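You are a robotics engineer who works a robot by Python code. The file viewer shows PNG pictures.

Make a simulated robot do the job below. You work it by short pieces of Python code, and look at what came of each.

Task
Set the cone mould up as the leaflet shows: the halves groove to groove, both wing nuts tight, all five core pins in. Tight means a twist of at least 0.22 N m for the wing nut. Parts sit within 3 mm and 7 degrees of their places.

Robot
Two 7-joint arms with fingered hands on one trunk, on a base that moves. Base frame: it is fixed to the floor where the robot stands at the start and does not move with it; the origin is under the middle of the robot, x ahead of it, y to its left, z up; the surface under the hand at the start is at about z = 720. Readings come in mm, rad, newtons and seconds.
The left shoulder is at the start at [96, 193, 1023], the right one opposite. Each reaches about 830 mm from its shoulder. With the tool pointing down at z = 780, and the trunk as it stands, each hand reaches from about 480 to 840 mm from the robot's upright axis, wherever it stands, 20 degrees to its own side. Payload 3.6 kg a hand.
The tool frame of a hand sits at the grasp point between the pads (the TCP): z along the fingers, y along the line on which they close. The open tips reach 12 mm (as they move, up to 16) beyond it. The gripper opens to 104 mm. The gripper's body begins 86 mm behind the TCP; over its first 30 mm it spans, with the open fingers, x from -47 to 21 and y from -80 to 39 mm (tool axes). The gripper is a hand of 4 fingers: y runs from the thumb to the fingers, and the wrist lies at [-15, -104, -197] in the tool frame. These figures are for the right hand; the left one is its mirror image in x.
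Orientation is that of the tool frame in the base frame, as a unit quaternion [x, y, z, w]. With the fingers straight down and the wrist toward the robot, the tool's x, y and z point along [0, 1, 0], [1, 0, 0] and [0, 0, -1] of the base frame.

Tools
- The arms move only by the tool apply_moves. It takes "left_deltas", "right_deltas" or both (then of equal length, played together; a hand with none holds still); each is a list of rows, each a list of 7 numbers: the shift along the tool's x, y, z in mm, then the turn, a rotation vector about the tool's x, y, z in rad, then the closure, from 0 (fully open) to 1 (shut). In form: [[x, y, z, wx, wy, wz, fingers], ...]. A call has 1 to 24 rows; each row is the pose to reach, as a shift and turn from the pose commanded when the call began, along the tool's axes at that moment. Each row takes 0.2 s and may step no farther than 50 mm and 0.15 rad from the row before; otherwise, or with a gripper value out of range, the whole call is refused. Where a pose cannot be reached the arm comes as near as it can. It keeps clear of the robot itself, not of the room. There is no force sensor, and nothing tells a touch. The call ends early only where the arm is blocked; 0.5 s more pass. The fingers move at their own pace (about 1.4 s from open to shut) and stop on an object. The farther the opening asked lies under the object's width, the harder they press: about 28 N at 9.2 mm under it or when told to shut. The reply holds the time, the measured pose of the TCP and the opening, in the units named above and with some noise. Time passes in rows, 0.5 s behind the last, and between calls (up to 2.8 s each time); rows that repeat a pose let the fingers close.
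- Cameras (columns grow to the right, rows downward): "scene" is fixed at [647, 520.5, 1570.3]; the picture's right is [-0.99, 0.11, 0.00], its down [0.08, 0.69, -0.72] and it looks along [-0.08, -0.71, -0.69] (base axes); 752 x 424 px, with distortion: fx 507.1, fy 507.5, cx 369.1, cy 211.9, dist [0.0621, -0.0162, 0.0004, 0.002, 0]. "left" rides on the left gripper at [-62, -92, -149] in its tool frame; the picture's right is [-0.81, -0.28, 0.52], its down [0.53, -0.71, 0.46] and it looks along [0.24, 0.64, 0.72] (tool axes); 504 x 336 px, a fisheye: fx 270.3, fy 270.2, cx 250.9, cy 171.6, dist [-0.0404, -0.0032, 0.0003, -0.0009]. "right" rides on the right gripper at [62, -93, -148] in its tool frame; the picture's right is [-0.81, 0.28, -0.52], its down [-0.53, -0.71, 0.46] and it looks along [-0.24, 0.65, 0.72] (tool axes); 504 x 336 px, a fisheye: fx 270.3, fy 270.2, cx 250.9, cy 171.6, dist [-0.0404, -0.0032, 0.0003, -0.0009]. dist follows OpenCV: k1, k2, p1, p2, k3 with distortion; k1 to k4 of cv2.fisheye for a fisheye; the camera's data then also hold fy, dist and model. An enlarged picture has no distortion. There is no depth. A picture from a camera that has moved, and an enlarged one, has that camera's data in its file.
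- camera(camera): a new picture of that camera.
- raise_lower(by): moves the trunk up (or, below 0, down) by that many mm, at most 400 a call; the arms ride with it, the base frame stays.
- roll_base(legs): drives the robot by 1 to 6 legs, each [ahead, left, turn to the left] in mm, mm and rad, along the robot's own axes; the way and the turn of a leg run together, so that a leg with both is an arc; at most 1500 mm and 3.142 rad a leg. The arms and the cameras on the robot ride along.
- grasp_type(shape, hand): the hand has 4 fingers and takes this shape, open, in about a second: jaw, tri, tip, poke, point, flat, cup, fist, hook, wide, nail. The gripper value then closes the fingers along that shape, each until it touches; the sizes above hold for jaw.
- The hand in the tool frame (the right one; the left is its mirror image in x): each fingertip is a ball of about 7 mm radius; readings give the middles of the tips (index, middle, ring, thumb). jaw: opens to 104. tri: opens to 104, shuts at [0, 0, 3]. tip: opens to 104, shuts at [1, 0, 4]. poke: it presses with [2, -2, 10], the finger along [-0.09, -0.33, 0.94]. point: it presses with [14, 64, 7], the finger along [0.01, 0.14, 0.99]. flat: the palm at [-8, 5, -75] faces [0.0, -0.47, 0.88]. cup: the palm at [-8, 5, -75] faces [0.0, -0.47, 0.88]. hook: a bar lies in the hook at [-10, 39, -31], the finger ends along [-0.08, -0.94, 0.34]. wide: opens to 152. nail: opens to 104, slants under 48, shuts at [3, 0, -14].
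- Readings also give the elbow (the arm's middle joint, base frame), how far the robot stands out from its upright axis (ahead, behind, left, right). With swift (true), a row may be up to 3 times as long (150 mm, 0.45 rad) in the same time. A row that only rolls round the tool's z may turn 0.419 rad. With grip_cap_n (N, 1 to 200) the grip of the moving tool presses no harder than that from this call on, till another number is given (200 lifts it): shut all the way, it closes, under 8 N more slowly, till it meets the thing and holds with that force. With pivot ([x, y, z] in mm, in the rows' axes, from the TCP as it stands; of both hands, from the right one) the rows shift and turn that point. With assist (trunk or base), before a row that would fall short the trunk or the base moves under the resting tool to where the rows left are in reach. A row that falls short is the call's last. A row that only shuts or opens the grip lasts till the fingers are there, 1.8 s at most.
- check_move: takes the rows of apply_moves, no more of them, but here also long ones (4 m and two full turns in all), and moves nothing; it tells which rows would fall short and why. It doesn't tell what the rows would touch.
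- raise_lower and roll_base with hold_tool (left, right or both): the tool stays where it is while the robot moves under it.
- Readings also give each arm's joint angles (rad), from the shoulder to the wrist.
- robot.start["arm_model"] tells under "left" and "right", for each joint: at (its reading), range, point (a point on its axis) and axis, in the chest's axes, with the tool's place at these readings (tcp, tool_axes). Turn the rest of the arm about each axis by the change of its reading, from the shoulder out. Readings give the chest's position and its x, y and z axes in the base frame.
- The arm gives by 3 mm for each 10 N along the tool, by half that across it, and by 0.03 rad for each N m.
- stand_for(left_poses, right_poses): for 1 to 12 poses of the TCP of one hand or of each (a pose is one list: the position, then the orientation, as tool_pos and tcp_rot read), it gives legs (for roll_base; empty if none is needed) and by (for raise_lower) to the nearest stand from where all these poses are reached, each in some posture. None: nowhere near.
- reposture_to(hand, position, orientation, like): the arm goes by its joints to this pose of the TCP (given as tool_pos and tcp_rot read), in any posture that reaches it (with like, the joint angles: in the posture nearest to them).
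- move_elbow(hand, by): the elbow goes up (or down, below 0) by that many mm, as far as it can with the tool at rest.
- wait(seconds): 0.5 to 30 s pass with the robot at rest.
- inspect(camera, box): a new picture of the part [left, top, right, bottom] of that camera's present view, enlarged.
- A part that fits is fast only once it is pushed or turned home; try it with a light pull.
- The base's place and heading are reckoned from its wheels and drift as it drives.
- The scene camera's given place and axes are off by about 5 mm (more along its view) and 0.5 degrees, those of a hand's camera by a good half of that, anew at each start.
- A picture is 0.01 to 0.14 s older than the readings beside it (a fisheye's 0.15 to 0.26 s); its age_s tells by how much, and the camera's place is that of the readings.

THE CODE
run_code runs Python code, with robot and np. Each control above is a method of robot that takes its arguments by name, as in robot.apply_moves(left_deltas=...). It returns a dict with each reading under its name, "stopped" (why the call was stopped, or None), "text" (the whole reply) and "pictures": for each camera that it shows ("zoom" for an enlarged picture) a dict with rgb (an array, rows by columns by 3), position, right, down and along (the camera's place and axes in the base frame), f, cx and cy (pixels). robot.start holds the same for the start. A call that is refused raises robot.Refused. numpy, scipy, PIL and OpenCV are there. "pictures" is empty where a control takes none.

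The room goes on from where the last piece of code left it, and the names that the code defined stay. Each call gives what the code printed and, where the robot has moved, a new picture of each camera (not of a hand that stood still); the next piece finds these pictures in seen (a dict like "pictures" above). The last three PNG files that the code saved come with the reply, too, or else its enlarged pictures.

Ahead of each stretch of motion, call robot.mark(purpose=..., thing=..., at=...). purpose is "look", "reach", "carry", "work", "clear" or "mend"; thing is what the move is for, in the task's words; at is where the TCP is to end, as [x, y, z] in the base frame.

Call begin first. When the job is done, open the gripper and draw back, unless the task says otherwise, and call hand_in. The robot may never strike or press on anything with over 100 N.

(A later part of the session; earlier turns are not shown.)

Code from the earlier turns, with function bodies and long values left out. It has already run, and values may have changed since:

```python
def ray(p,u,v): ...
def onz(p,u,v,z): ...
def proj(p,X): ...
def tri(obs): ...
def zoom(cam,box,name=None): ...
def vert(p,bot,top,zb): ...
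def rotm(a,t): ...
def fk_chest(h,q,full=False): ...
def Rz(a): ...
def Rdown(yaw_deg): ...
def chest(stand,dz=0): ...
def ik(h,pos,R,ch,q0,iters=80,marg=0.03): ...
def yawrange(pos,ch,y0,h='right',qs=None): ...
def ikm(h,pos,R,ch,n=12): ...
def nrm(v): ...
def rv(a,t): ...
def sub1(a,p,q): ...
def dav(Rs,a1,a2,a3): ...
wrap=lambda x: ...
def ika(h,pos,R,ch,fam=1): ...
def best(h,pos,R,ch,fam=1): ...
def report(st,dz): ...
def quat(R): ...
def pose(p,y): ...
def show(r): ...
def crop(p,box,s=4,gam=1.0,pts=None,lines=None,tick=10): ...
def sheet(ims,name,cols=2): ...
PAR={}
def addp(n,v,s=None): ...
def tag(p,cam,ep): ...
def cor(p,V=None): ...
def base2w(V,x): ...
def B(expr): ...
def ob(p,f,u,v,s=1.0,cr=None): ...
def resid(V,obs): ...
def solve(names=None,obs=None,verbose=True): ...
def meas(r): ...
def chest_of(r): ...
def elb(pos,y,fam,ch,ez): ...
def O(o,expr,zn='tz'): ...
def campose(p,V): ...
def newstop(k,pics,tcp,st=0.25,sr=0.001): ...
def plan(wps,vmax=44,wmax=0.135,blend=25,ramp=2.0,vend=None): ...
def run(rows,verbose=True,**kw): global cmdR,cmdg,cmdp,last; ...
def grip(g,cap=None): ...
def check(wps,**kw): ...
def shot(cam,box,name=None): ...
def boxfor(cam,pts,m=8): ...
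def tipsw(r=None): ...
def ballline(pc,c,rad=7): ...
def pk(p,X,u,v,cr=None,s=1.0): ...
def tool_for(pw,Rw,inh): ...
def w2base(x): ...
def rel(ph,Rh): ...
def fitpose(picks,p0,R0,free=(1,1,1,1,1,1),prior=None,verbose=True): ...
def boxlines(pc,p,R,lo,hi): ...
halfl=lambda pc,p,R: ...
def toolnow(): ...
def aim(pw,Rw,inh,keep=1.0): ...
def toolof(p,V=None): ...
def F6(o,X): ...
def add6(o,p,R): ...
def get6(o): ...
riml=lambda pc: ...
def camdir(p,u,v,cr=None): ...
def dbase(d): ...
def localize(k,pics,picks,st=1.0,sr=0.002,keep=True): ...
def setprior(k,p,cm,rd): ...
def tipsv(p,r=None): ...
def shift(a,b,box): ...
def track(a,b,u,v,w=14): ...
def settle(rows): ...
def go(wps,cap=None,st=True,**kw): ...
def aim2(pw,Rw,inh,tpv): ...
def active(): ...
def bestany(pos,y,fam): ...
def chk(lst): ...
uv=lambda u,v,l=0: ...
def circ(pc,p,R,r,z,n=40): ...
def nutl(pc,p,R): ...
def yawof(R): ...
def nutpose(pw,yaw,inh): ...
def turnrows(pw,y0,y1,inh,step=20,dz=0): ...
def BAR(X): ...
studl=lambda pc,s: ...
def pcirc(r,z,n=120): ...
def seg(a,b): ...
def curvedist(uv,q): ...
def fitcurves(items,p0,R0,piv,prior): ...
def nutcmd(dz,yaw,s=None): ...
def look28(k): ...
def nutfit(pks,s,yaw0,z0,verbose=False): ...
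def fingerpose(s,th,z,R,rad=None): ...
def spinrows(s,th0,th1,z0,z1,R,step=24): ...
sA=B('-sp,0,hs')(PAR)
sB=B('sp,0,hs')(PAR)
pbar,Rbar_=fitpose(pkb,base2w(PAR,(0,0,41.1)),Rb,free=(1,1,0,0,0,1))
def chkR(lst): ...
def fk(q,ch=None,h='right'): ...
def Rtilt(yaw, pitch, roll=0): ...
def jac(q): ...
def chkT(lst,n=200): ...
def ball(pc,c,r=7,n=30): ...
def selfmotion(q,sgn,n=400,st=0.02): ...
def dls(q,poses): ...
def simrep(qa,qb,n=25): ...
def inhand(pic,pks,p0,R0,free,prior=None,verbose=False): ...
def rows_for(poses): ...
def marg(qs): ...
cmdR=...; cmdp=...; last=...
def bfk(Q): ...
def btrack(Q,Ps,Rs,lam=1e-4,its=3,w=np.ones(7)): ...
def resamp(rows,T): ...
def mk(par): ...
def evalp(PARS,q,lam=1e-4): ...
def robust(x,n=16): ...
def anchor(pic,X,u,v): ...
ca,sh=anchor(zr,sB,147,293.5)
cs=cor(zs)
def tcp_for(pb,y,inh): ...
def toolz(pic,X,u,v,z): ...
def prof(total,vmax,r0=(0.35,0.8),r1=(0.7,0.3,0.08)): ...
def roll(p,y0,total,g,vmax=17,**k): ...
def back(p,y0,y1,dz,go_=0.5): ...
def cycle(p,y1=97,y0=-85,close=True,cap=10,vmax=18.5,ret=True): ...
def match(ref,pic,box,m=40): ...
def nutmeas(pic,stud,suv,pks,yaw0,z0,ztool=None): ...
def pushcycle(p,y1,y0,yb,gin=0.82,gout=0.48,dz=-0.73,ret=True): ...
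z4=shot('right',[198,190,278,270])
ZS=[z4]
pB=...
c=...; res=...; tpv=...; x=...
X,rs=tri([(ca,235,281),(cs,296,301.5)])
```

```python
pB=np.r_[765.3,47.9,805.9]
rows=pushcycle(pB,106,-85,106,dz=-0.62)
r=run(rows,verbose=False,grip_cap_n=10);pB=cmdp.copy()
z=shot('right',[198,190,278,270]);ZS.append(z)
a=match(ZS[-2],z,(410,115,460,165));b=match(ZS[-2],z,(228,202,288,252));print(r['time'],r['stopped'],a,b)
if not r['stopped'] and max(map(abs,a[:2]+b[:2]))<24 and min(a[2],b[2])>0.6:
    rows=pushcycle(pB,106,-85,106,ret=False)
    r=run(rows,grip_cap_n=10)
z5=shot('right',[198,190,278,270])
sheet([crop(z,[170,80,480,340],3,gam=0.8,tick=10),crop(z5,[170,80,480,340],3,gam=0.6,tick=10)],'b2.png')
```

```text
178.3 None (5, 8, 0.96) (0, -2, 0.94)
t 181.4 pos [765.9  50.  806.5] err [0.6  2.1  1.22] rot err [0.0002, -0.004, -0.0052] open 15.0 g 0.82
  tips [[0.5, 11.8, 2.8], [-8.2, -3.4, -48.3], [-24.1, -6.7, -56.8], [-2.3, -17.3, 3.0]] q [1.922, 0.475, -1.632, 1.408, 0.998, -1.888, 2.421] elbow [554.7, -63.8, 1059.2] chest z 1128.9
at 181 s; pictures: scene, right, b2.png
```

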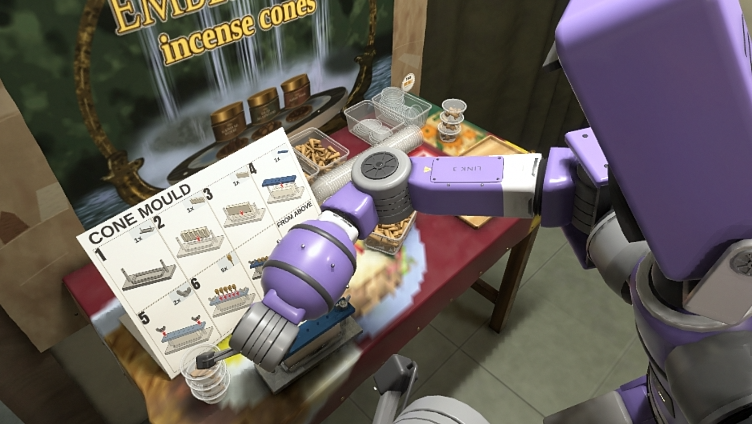

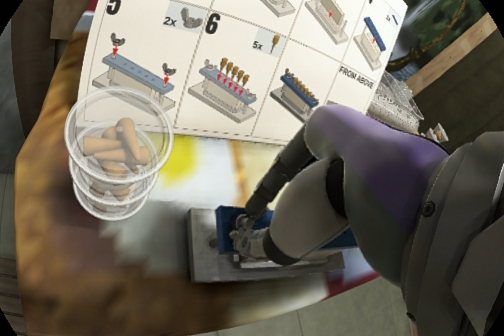

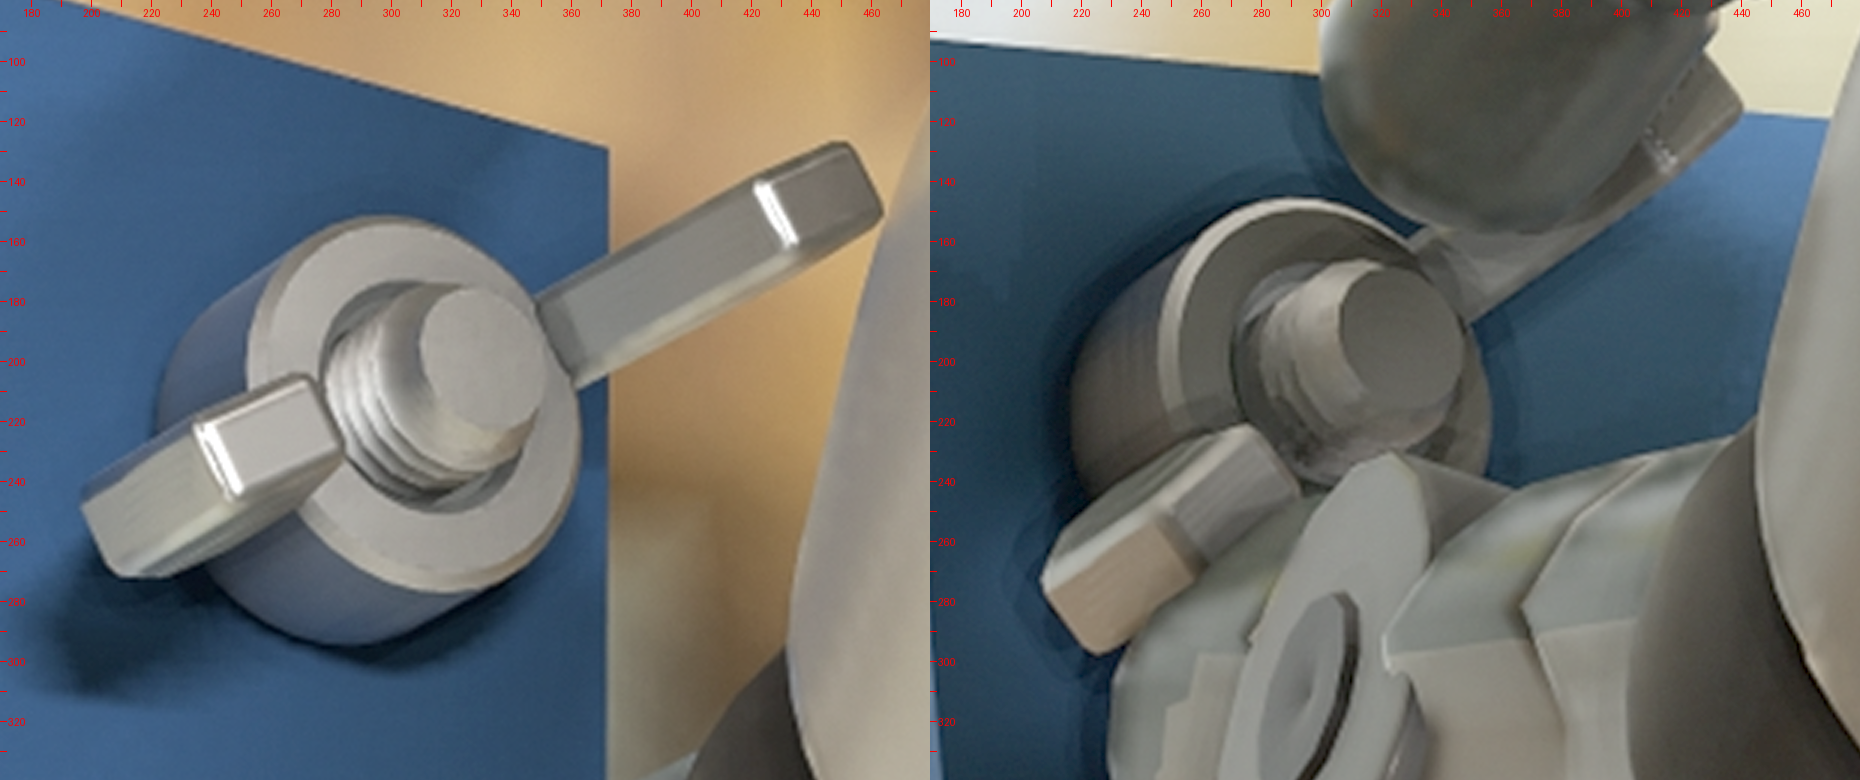

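```python
x,res,tpv,c=nutmeas(z5,sB,(326.5,191),[((0,0,7.9),304,204),((-15.25,0,19.3),271,246)],-113,-13.7);print(x,res,tpv-cmdp,cmdp)
x,res,tpv,c=nutmeas(ZS[-1],sB,(330.5,198.5),[((0,0,7.9),310.5,211.7),((15.25,0,19.3),443,145),((-15.25,0,19.3),260,224.5)],69,-13,805.3);print(x,res,tpv-cmdp,cmdp)
pA=np.r_[sA[:2],sA[2]-12.2+18.9]
wps=[(cmdp+[0,0,4],-80,0.62),(cmdp+[-4,-3,26],-60,0.6),(pA+[10,7,27],62,0.7),(pA,88,0.8)]
rows=plan(wps,vmax=40,wmax=0.36,blend=14);print(len(rows))
for p_,R_,g in rows: print(np.round(p_,1),round(yawof(R_)),round(g,2))
qs=dls(last['right_joint angles'],[(p,R) for p,R,g in rows]+[(pA,Rdown(y)) for y in list(range(85,-76,-5))+list(range(-70,121,5))+list(range(115,-76,-5))]);print(marg(qs),qs[-1])
print(chkT([(p,R) for p,R,g in rows]+[(pA,y) for y in (0,-75,20,120,20,-75)]))
```

```text
[ -13.22 -111.74] [ 0.8  0.7 -0.3  0.2] [ 0.23  0.7  -0.  ] [765.3   47.9  805.28]
[-13.17  65.45] [-1.8  0.3  2.4 -1.4 -1.3  0.5] [-0.32  0.27  0.02] [765.3   47.9  805.28]
10
[764.6  47.4 813. ] -77 0.62
[759.   43.4 830.5] -58 0.6
[739.4  30.7 831.8] -38 0.62
[719.2  17.7 832.2] -17 0.64
[699.    4.6 832.7] 4 0.65
[678.9  -8.4 833.1] 24 0.67
[658.7 -21.5 833.6] 45 0.69
[640.7 -33.2 830.1] 65 0.71
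[634.2 -37.7 813.4] 82 0.78
[631.8 -39.4 806.9] 88 0.8
(array([0.7 , 0.93, 0.44, 0.17, 0.59, 0.16, 0.45]), np.float64(0.57), np.float64(0.78)) (array([ 2.05,  0.97, -1.9 ,  2.15,  0.96, -1.81,  2.55]), array([ 471.79, -190.24, 1095.32]))
every row is in reach
at 181 s; pictures: scene
```

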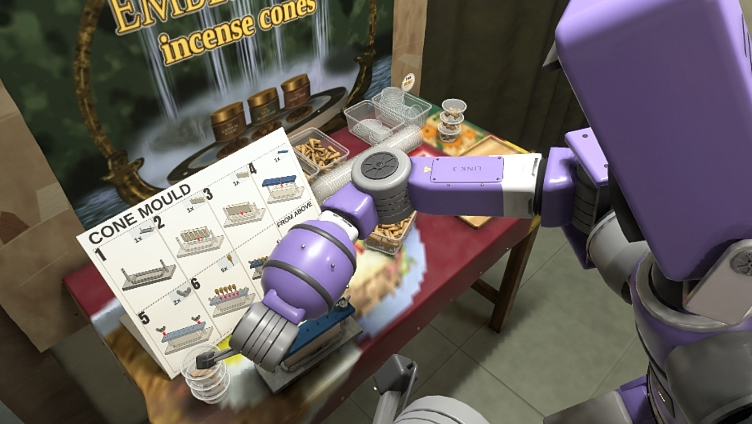

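```python
robot.mark(purpose='reach',thing='first wing nut',at=[632,-39,807])
wps=[(cmdp+[0,0,6],-82,0.66),(cmdp+[-3,-2,28],-64,0.62),(pA+[3,2,28],80,0.68),(pA,90,0.72)]
rows=settle(plan(wps,vmax=36,wmax=0.34,blend=12));print(len(rows))
r=run(rows,swift=True)
z6=shot('right',[198,190,278,270]);crop(z6,[150,60,490,340],3,gam=0.8,tick=10).save('b2.png')
```

```text
12
t 184.2 pos [631.2 -38.7 806.2] err [-0.58  0.71 -0.75] rot err [-0.002, 0.0, 0.004] open 27.0 g 0.72
  tips [[1.0, 21.8, 3.9], [-8.3, -4.1, -47.5], [-25.1, -7.0, -56.6], [0.1, -23.1, 4.0]] q [2.077, 1.269, -1.88, 1.712, 2.189, -1.019, -1.419] elbow [391.1, -237.4, 1102.7] chest z 1128.1
at 184 s; pictures: scene, right, b2.png
```

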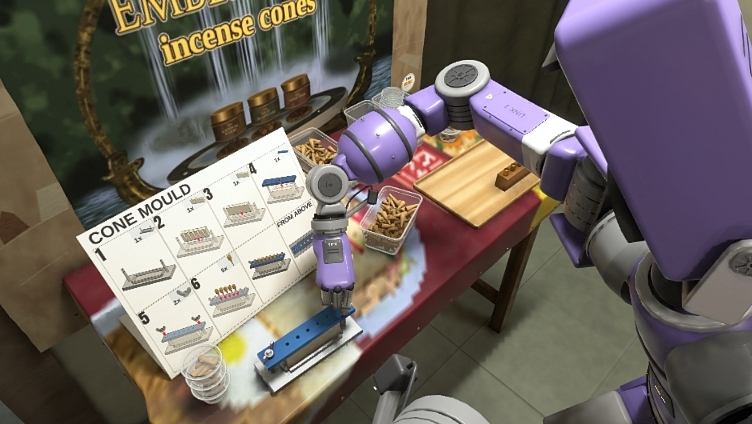

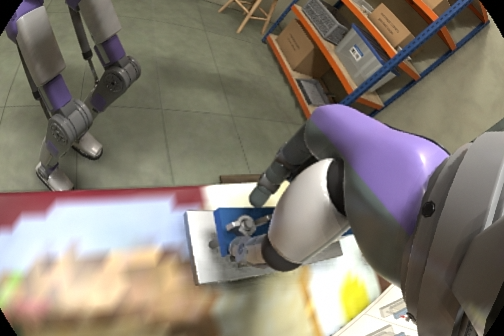

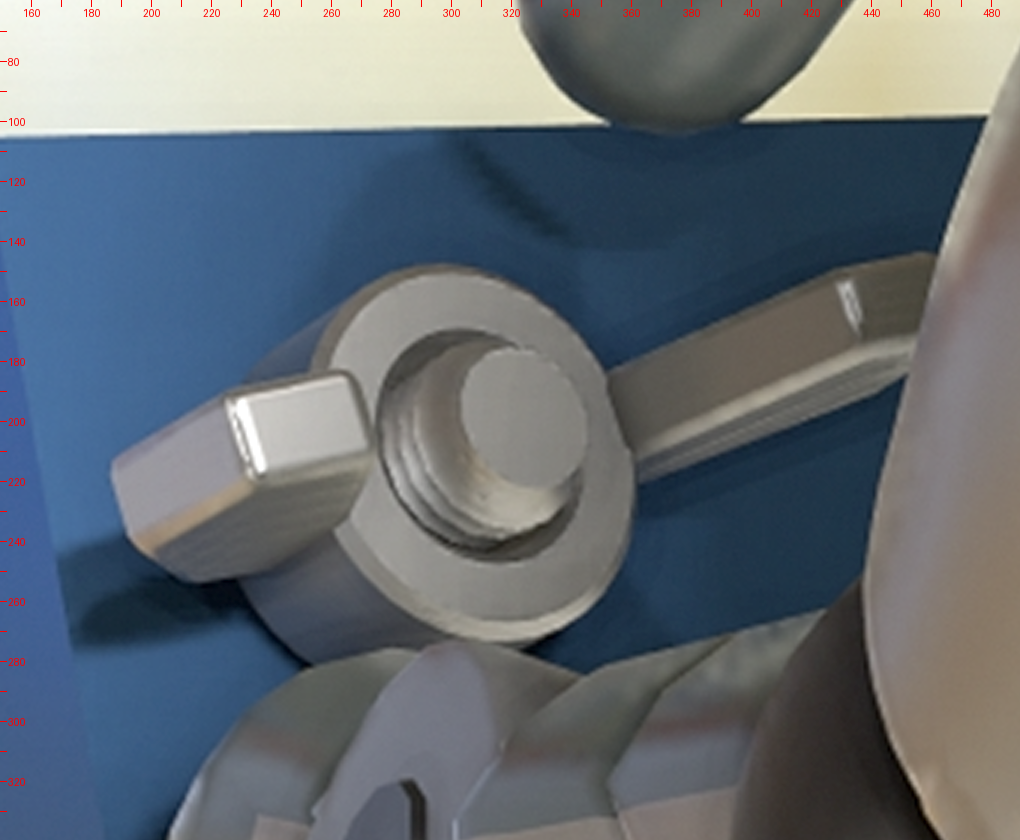

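```python
x,res,tpv,c=nutmeas(z6,sA,(324,198.5),[((0,0,7.9),309,208),((-15.25,0,19.3),250,201)],40,-12);print(x,res,tpv-cmdp,cmdp)
zs=shot('scene',[254,338,284,368]);cs=cor(zs)
crop(zs,[230,40,520,380],4,gam=0.8,tick=10,lines=studl(cs,sB)[:1]+nutl(cs,sB+[0,0,-13.8],Rz(np.radians(68)))).save('b1.png')
```

```text
[-11.69  40.63] [-0.6 -0.   0.4 -0.1] [-0.58 -0.34  0.  ] [631.78 -39.41 806.95]
at 184 s; pictures: b1.png
```

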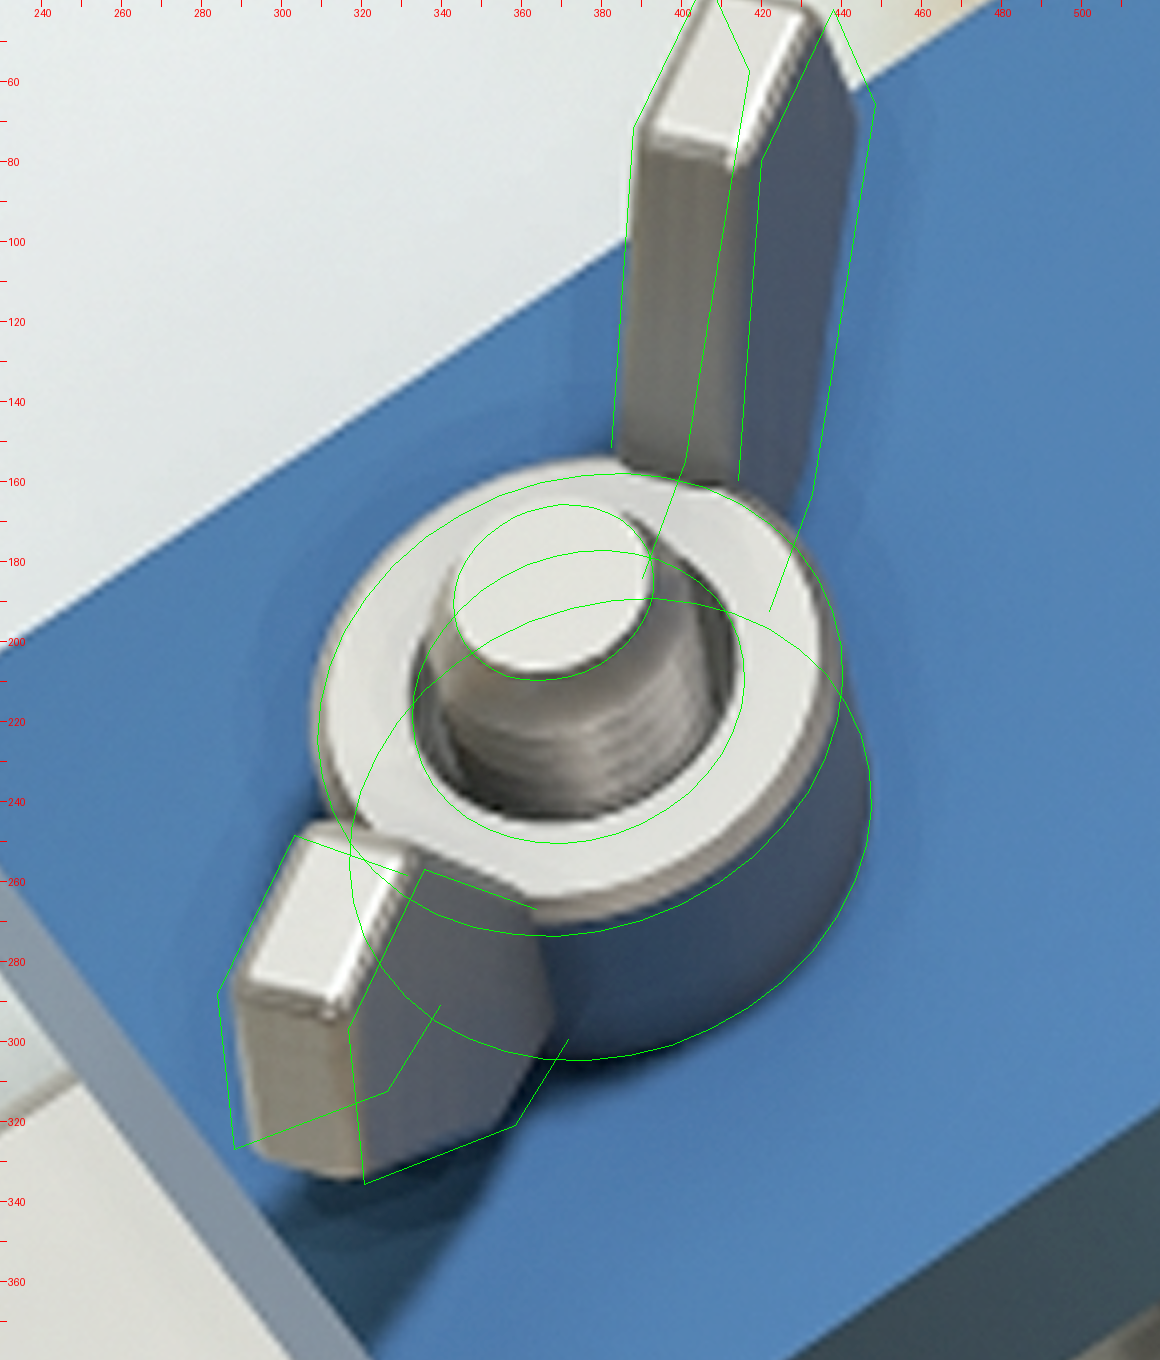

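```python
robot.mark(purpose='work',thing='first wing nut',at=[632,-39,805])
pA=np.array([631.9,-39.3,806.9])
rows=pushcycle(pA,90,-75,116,dz=-0.55)
r=run(rows,verbose=False,grip_cap_n=10);pA=cmdp.copy();ZA=[shot('right',[198,190,278,270])]
for k in range(2):
    z=ZA[-1];a=match(z4,z,(408,122,460,170));b=match(z4,z,(222,205,282,255));print(r['time'],r['stopped'],a,b,r['right_elbow'],r['right_joint angles'])
    if r['stopped'] or max(map(abs,a[:2]+b[:2]))>26 or min(a[2],b[2])<0.45: break
    rows=pushcycle(pA,116,-75,116 if k==0 else 78,dz=-0.62)
    r=run(rows,verbose=False,grip_cap_n=10);pA=cmdp.copy();ZA.append(shot('right',[198,190,278,270]))
sheet([crop(z,[180,40,480,360],2,gam=0.8,tick=10) for z in ZA],'b2.png',cols=3)
```

```text
189.6 None (-8, -6, 0.62) (-6, -4, 0.88) [435.1, -217.0, 1102.2] [2.066, 1.117, -1.864, 1.55, 2.229, -1.302, -1.789]
195.2 None (0, -10, 0.65) (-2, -17, 0.86) [435.0, -214.9, 1101.7] [2.058, 1.115, -1.859, 1.545, 2.225, -1.302, -1.796]
at 200 s; pictures: scene, right, b2.png
```

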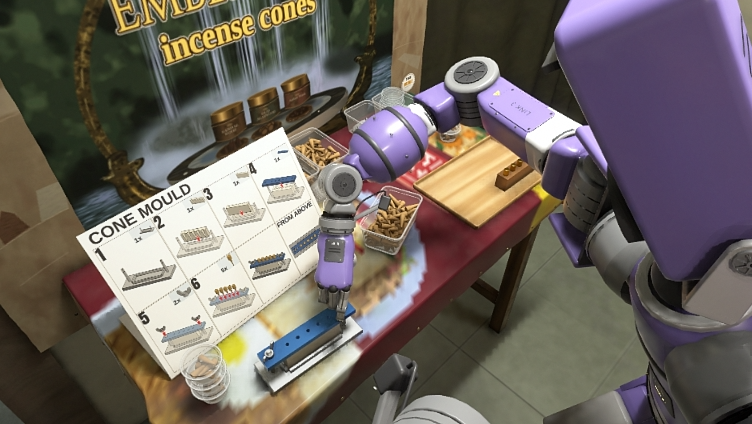

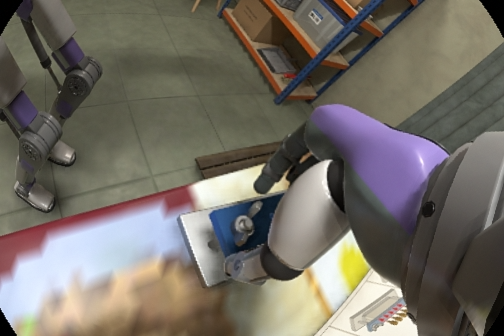

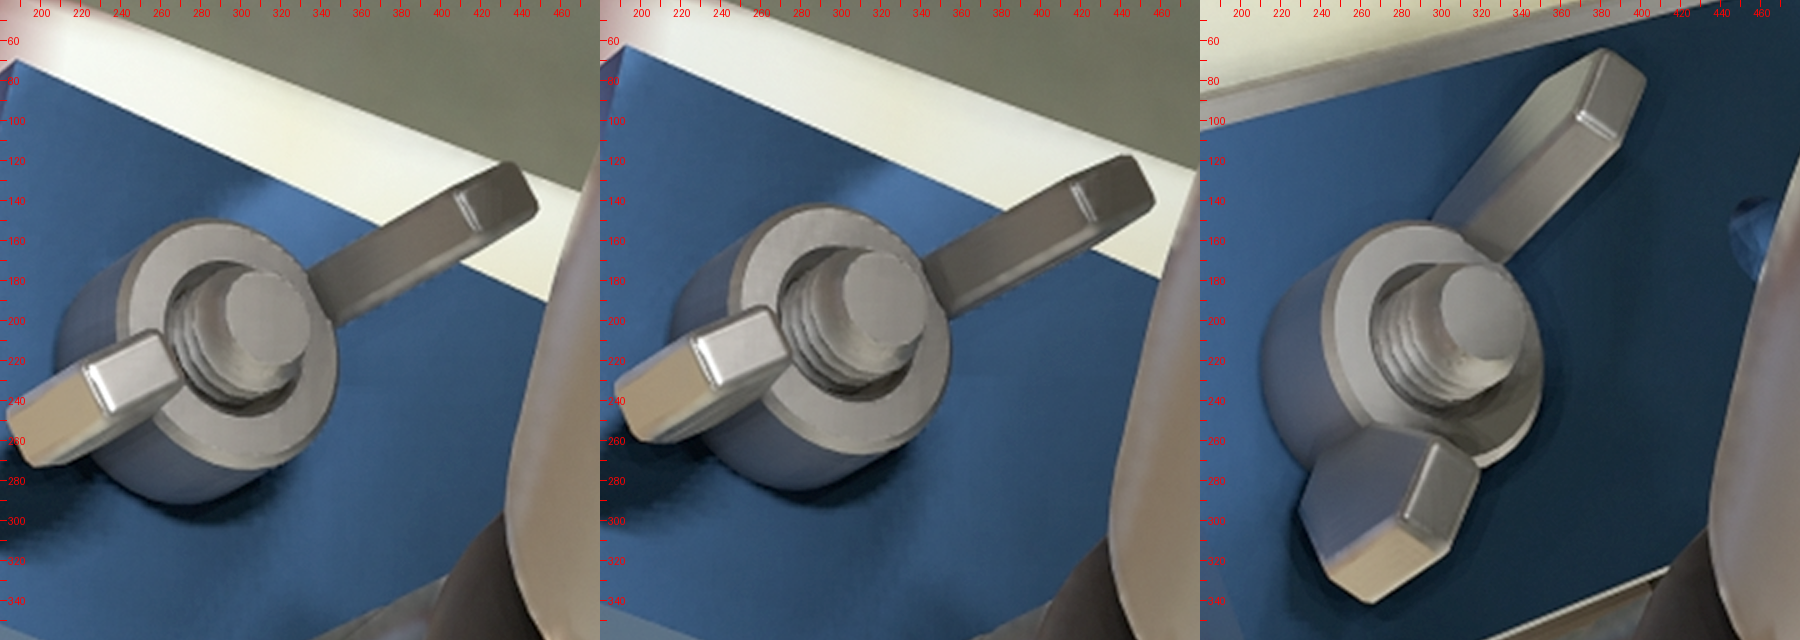

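```python
x,res,tpv,c=nutmeas(ZA[-1],sA,(321.5,195.5),[((0,0,7.9),297.5,209.5),((15.25,0,19.3),386,88),((-15.25,0,19.3),301.5,287)],75,-13.5);print(x,res,tpv-cmdp,cmdp)
pA=np.r_[(cmdp-0.6*(tpv-np.r_[sA[:2],0]))[:2],805.2];print(pA)
y1=x[1]+1
rows=[(pA,Rdown(y1),0.55),(pA,Rdown(y1),0.76)]+roll(pA,y1,-75-y1,0.76,vmax=13,r0=(0.3,0.7),r1=(0.7,0.3,0.05))
r=run(rows,grip_cap_n=12)
z=shot('right',[198,190,278,270]);ZA.append(z);crop(z,[180,20,480,360],3,gam=0.6,tick=10).save('b2.png')
```

```text
[-13.73  73.21] [-0.1  1.   0.6 -3.2 -1.8  0.4] [0.6  0.33 0.  ] [631.9  -39.3  805.11]
[631.47 -39.56 805.2 ]
t 204.4 pos [631.9 -38.9 805.7] err [0.43 0.66 0.5 ] rot err [0.0003, -0.002, 0.0011] open 24.6 g 0.76
  tips [[0.1, 20.0, 4.1], [-8.2, -4.2, -47.1], [-24.7, -6.8, -55.1], [0.1, -20.8, 3.5]] q [1.991, 0.984, -1.819, 2.149, 0.935, -1.845, 2.52] elbow [466.7, -194.5, 1083.3] chest z 1127.7
at 204 s; pictures: scene, right, b2.png
```

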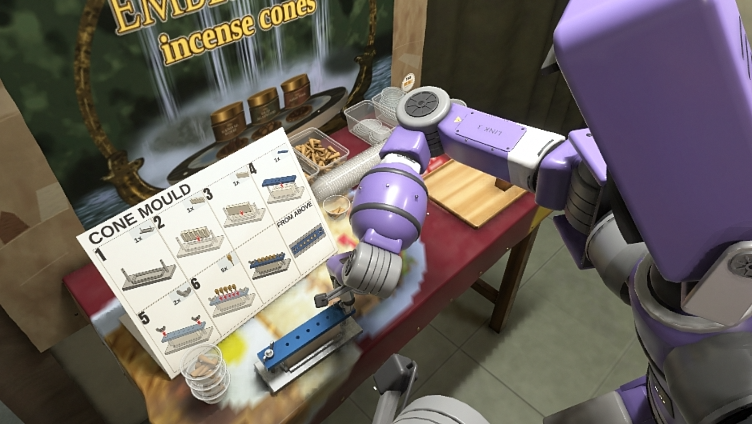

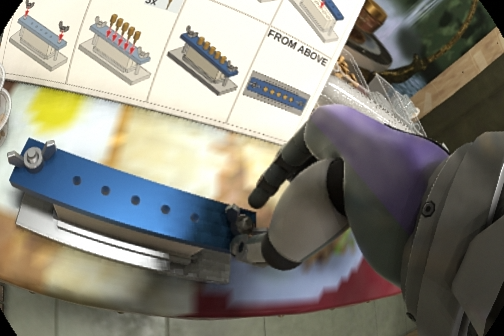

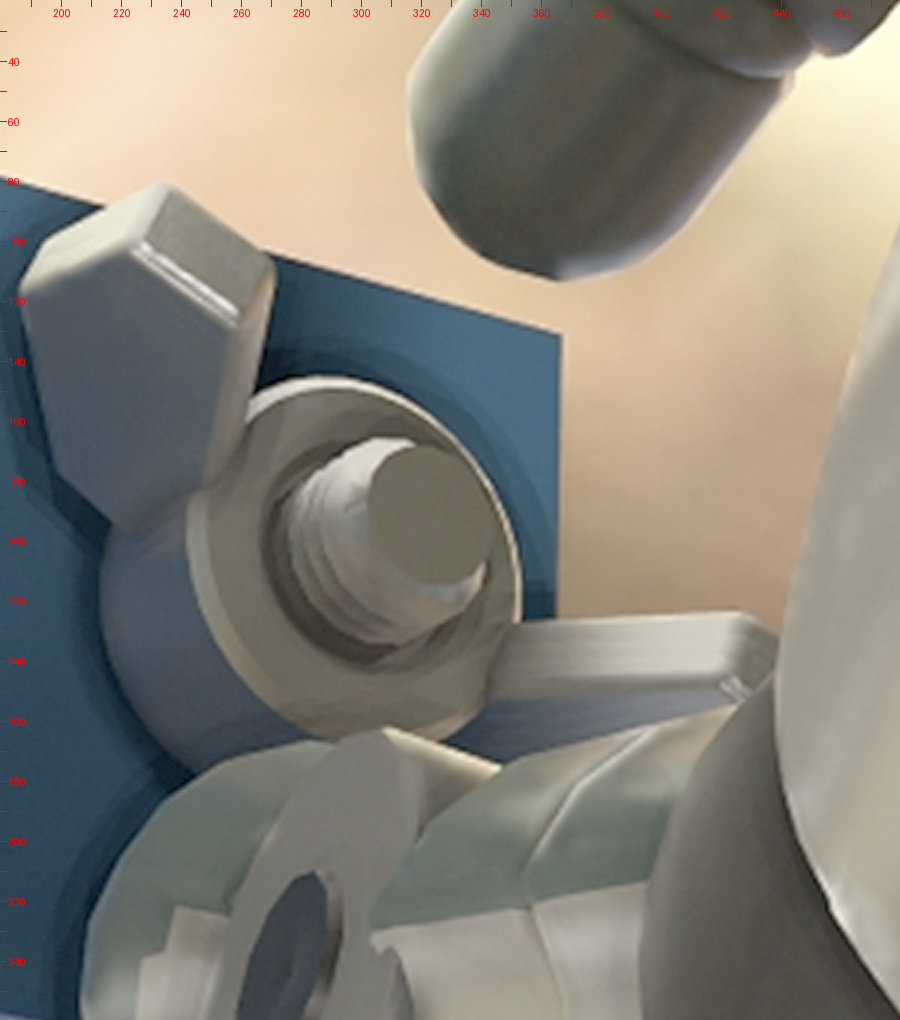

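```python
x,res,tpv,c=nutmeas(ZA[-1],sA,(322.7,191),[((0,0,7.9),298.5,205.5),((15.25,0,19.3),247,104)],-5,-14);print(x,res,tpv-cmdp,cmdp)
wA=x[1]
y1=wA+40
rows=[(pA,Rdown(-74),0.48)]+roll(pA,-74,y1+74,0.48,vmax=23.9,r0=(0.4,),r1=(0.7,0.28))+[(pA,Rdown(y1),0.8)]+[(pA,Rdown(y1-a),0.8) for a in (4,9,13,15,15.2)]
r=run(rows,grip_cap_n=30)
z=shot('right',[198,190,278,270]);zs=shot('scene',[322,282,362,322]);ZA.append(z)
sheet([crop(z,[180,20,480,360],3,gam=0.6,tick=10),crop(zs,[210,40,540,380],3,gam=0.8,tick=10,lines=nutl(cor(zs),sA+[0,0,-14.2],Rz(np.radians(wA))))],'b2.png')
```

```text
[-13.56  10.06] [ 1.1 -0.1 -1.9 -1. ] [-0.32  0.07 -0.  ] [631.47 -39.56 805.2 ]
t 208.7 pos [631.4 -39.5 804.3] err [-0.07  0.06 -0.9 ] rot err [-0.0018, 0.0009, -0.0007] open 21.3 g 0.8
  tips [[-0.5, 18.0, 3.6], [-9.0, -4.3, -46.5], [-23.8, -6.4, -56.3], [-0.4, -19.4, 3.3]] q [2.075, 1.482, -1.937, 2.114, 1.264, -0.583, 0.126] elbow [327.1, -256.3, 1106.4] chest z 1129.8
at 209 s; pictures: scene, right, b2.png
```

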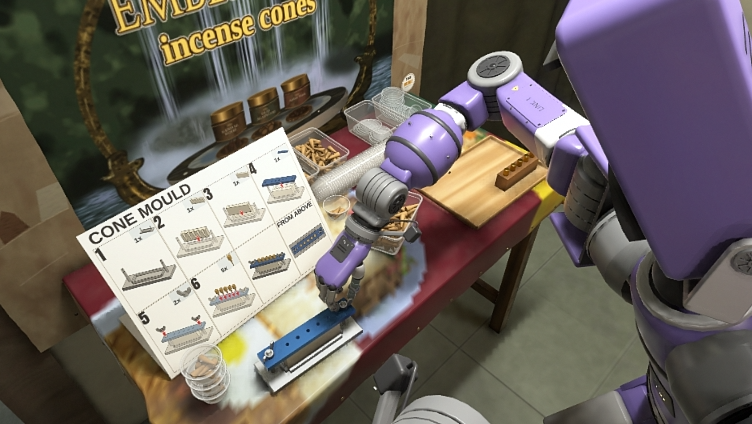

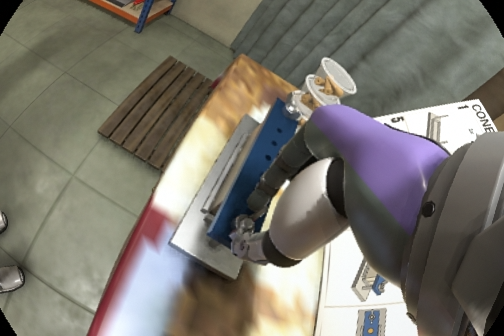

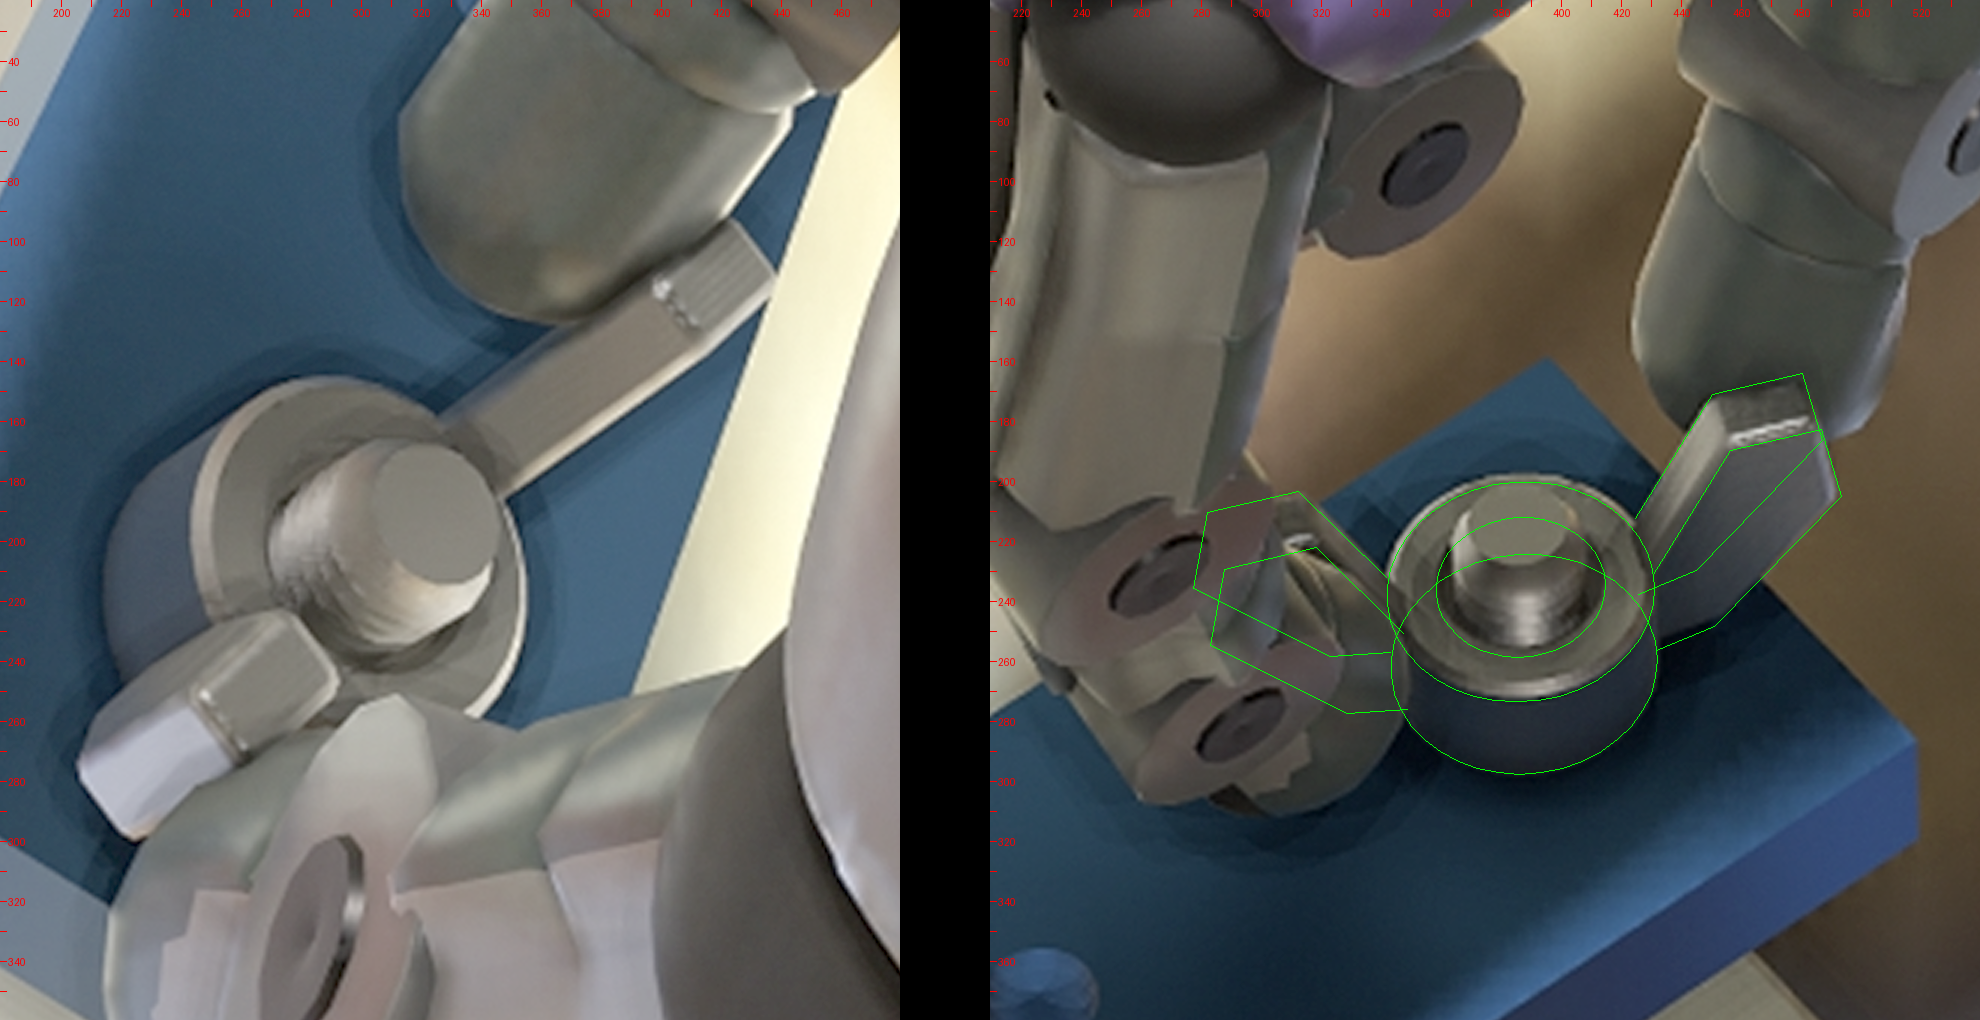

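```python
def qyaw(pic): return yawof(toolof(pic,PAR)[1])
REC=[]
def record(stud,sbox):
    z=shot('right',[198,190,278,270]);zs=shot('scene',sbox);zw=shot('right',[150,90,330,270])
    REC.append(dict(y=yawof(cmdR),z=z,zs=zs,zw=zw,r=last))
    print('cmd yaw %.2f'%yawof(cmdR),'read %.2f'%yawof(meas(last)[1]),'pics %.2f %.2f'%(qyaw(z),qyaw(zw)),'tips',last['right_fingertips'][0],last['right_fingertips'][3],'open',last['right_opening'])
    return z,zs
def push(d,g=0.8,**kw):
    y=yawof(cmdR);return run([(cmdp,Rdown(y-a),g) for a in np.r_[prof(d,8,r0=(0.6,),r1=(0.5,))[:-1],d-0.15,d]],verbose=False,**kw)
record(sA,[322,282,362,322])
push(12)
z,zs=record(sA,[322,282,362,322])
sheet([crop(z,[180,20,480,360],3,gam=0.6,tick=10),crop(zs,[210,40,540,380],3,gam=0.8,tick=10,lines=nutl(cor(zs),sA+[0,0,-14.2],Rz(np.radians(wA))))],'b2.png')
```

```text
cmd yaw 34.86 read 34.82 pics 34.92 34.92 tips [-0.5, 18.0, 3.6] [-0.4, -19.4, 3.3] open 21.3
cmd yaw 22.86 read 23.26 pics 23.35 23.35 tips [2.4, 16.0, 4.0] [-3.3, -17.0, 2.2] open 21.6
at 210 s; pictures: scene, right, b2.png
```

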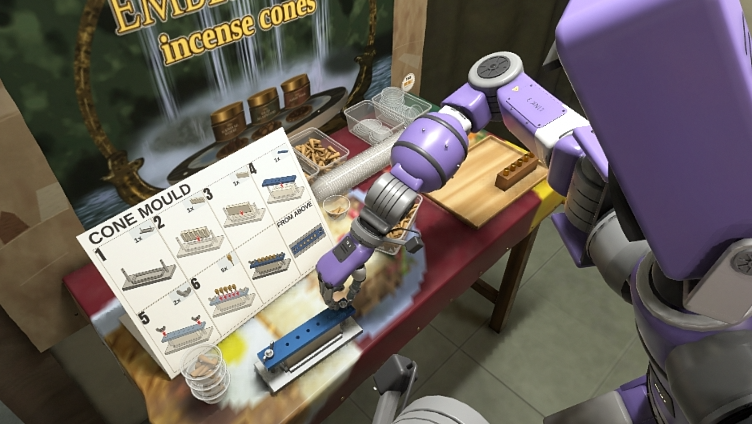

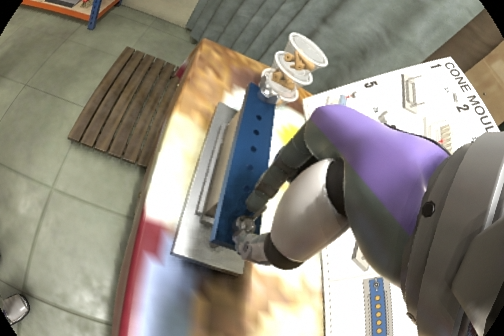

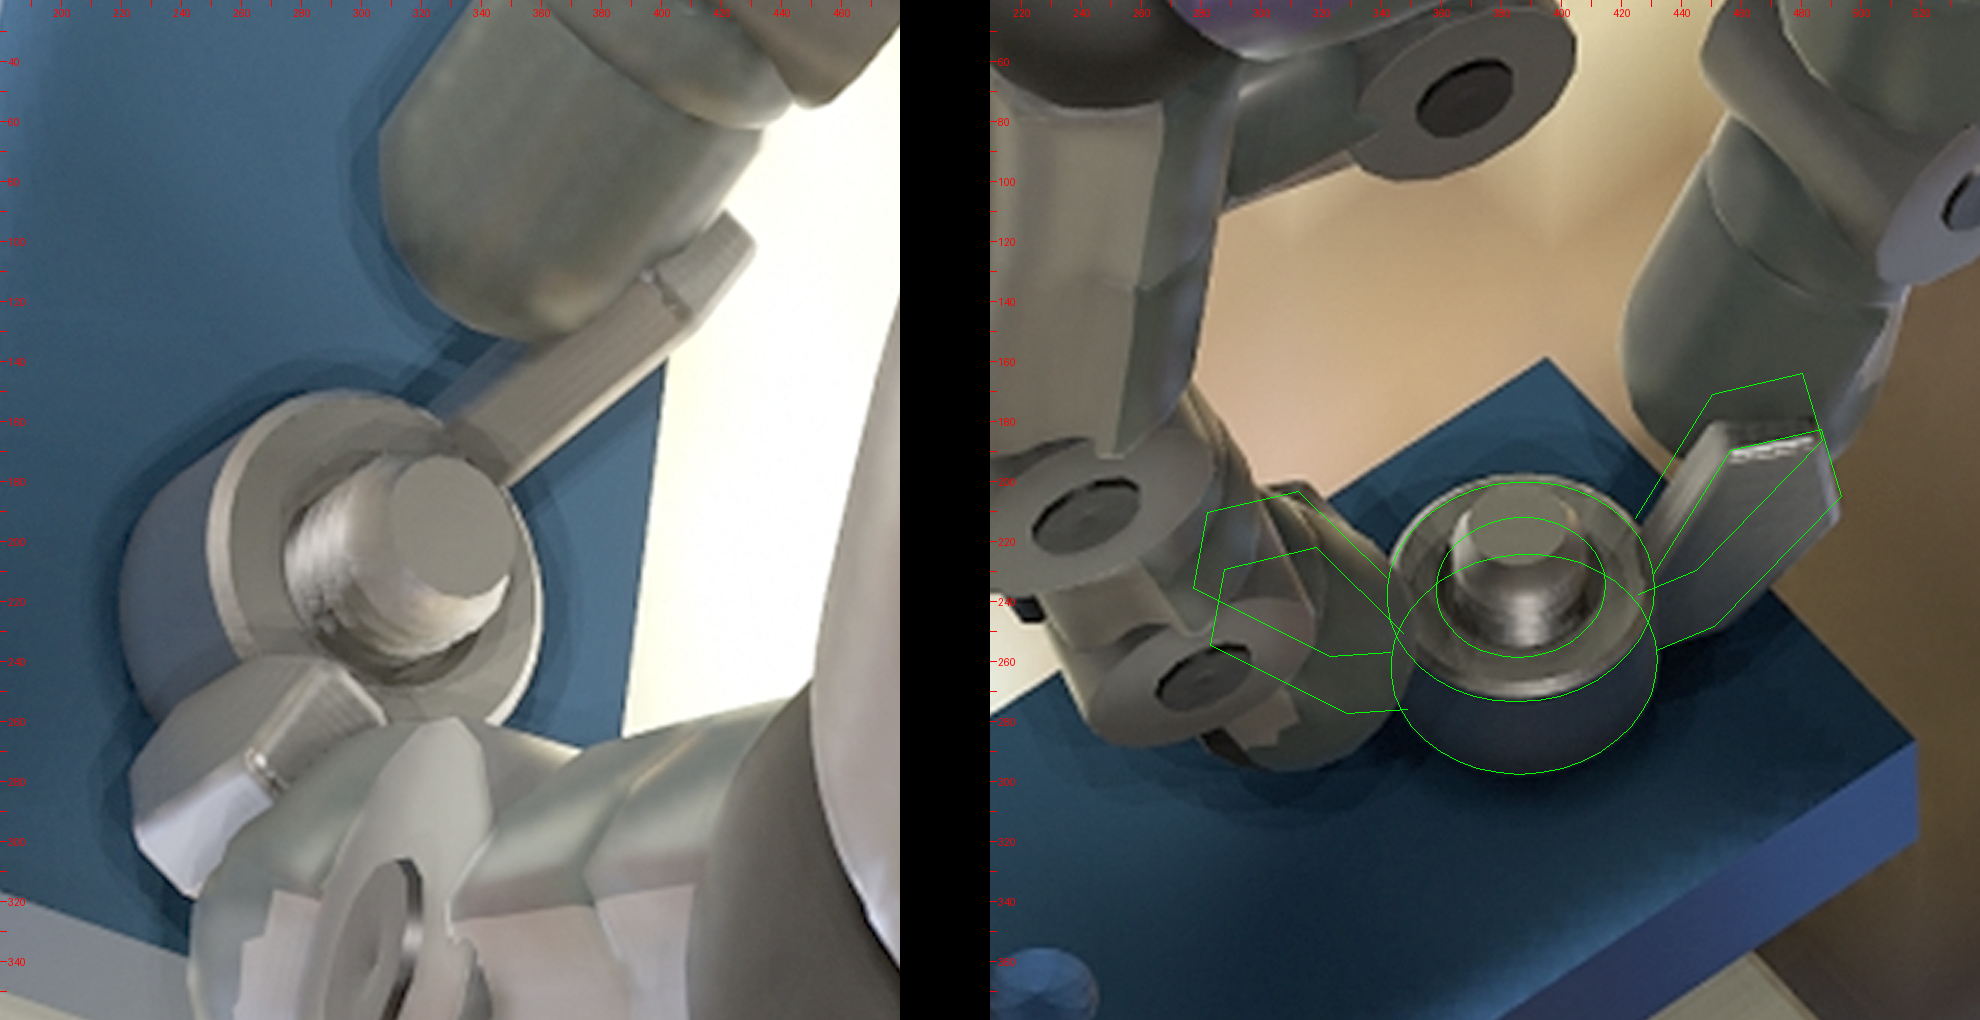

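```python
push(10)
z,zs=record(sA,[322,282,362,322])
sheet([crop(z,[180,20,480,360],3,gam=0.6,tick=10),crop(zs,[210,40,540,380],3,gam=0.8,tick=10,lines=nutl(cor(zs),sA+[0,0,-14.2],Rz(np.radians(wA-10))))],'b2.png')
```

```text
cmd yaw 12.86 read 13.23 pics 13.26 13.26 tips [1.3, 16.2, 3.3] [-3.5, -16.6, 2.5] open 19.2
at 211 s; pictures: scene, right, b2.png
```

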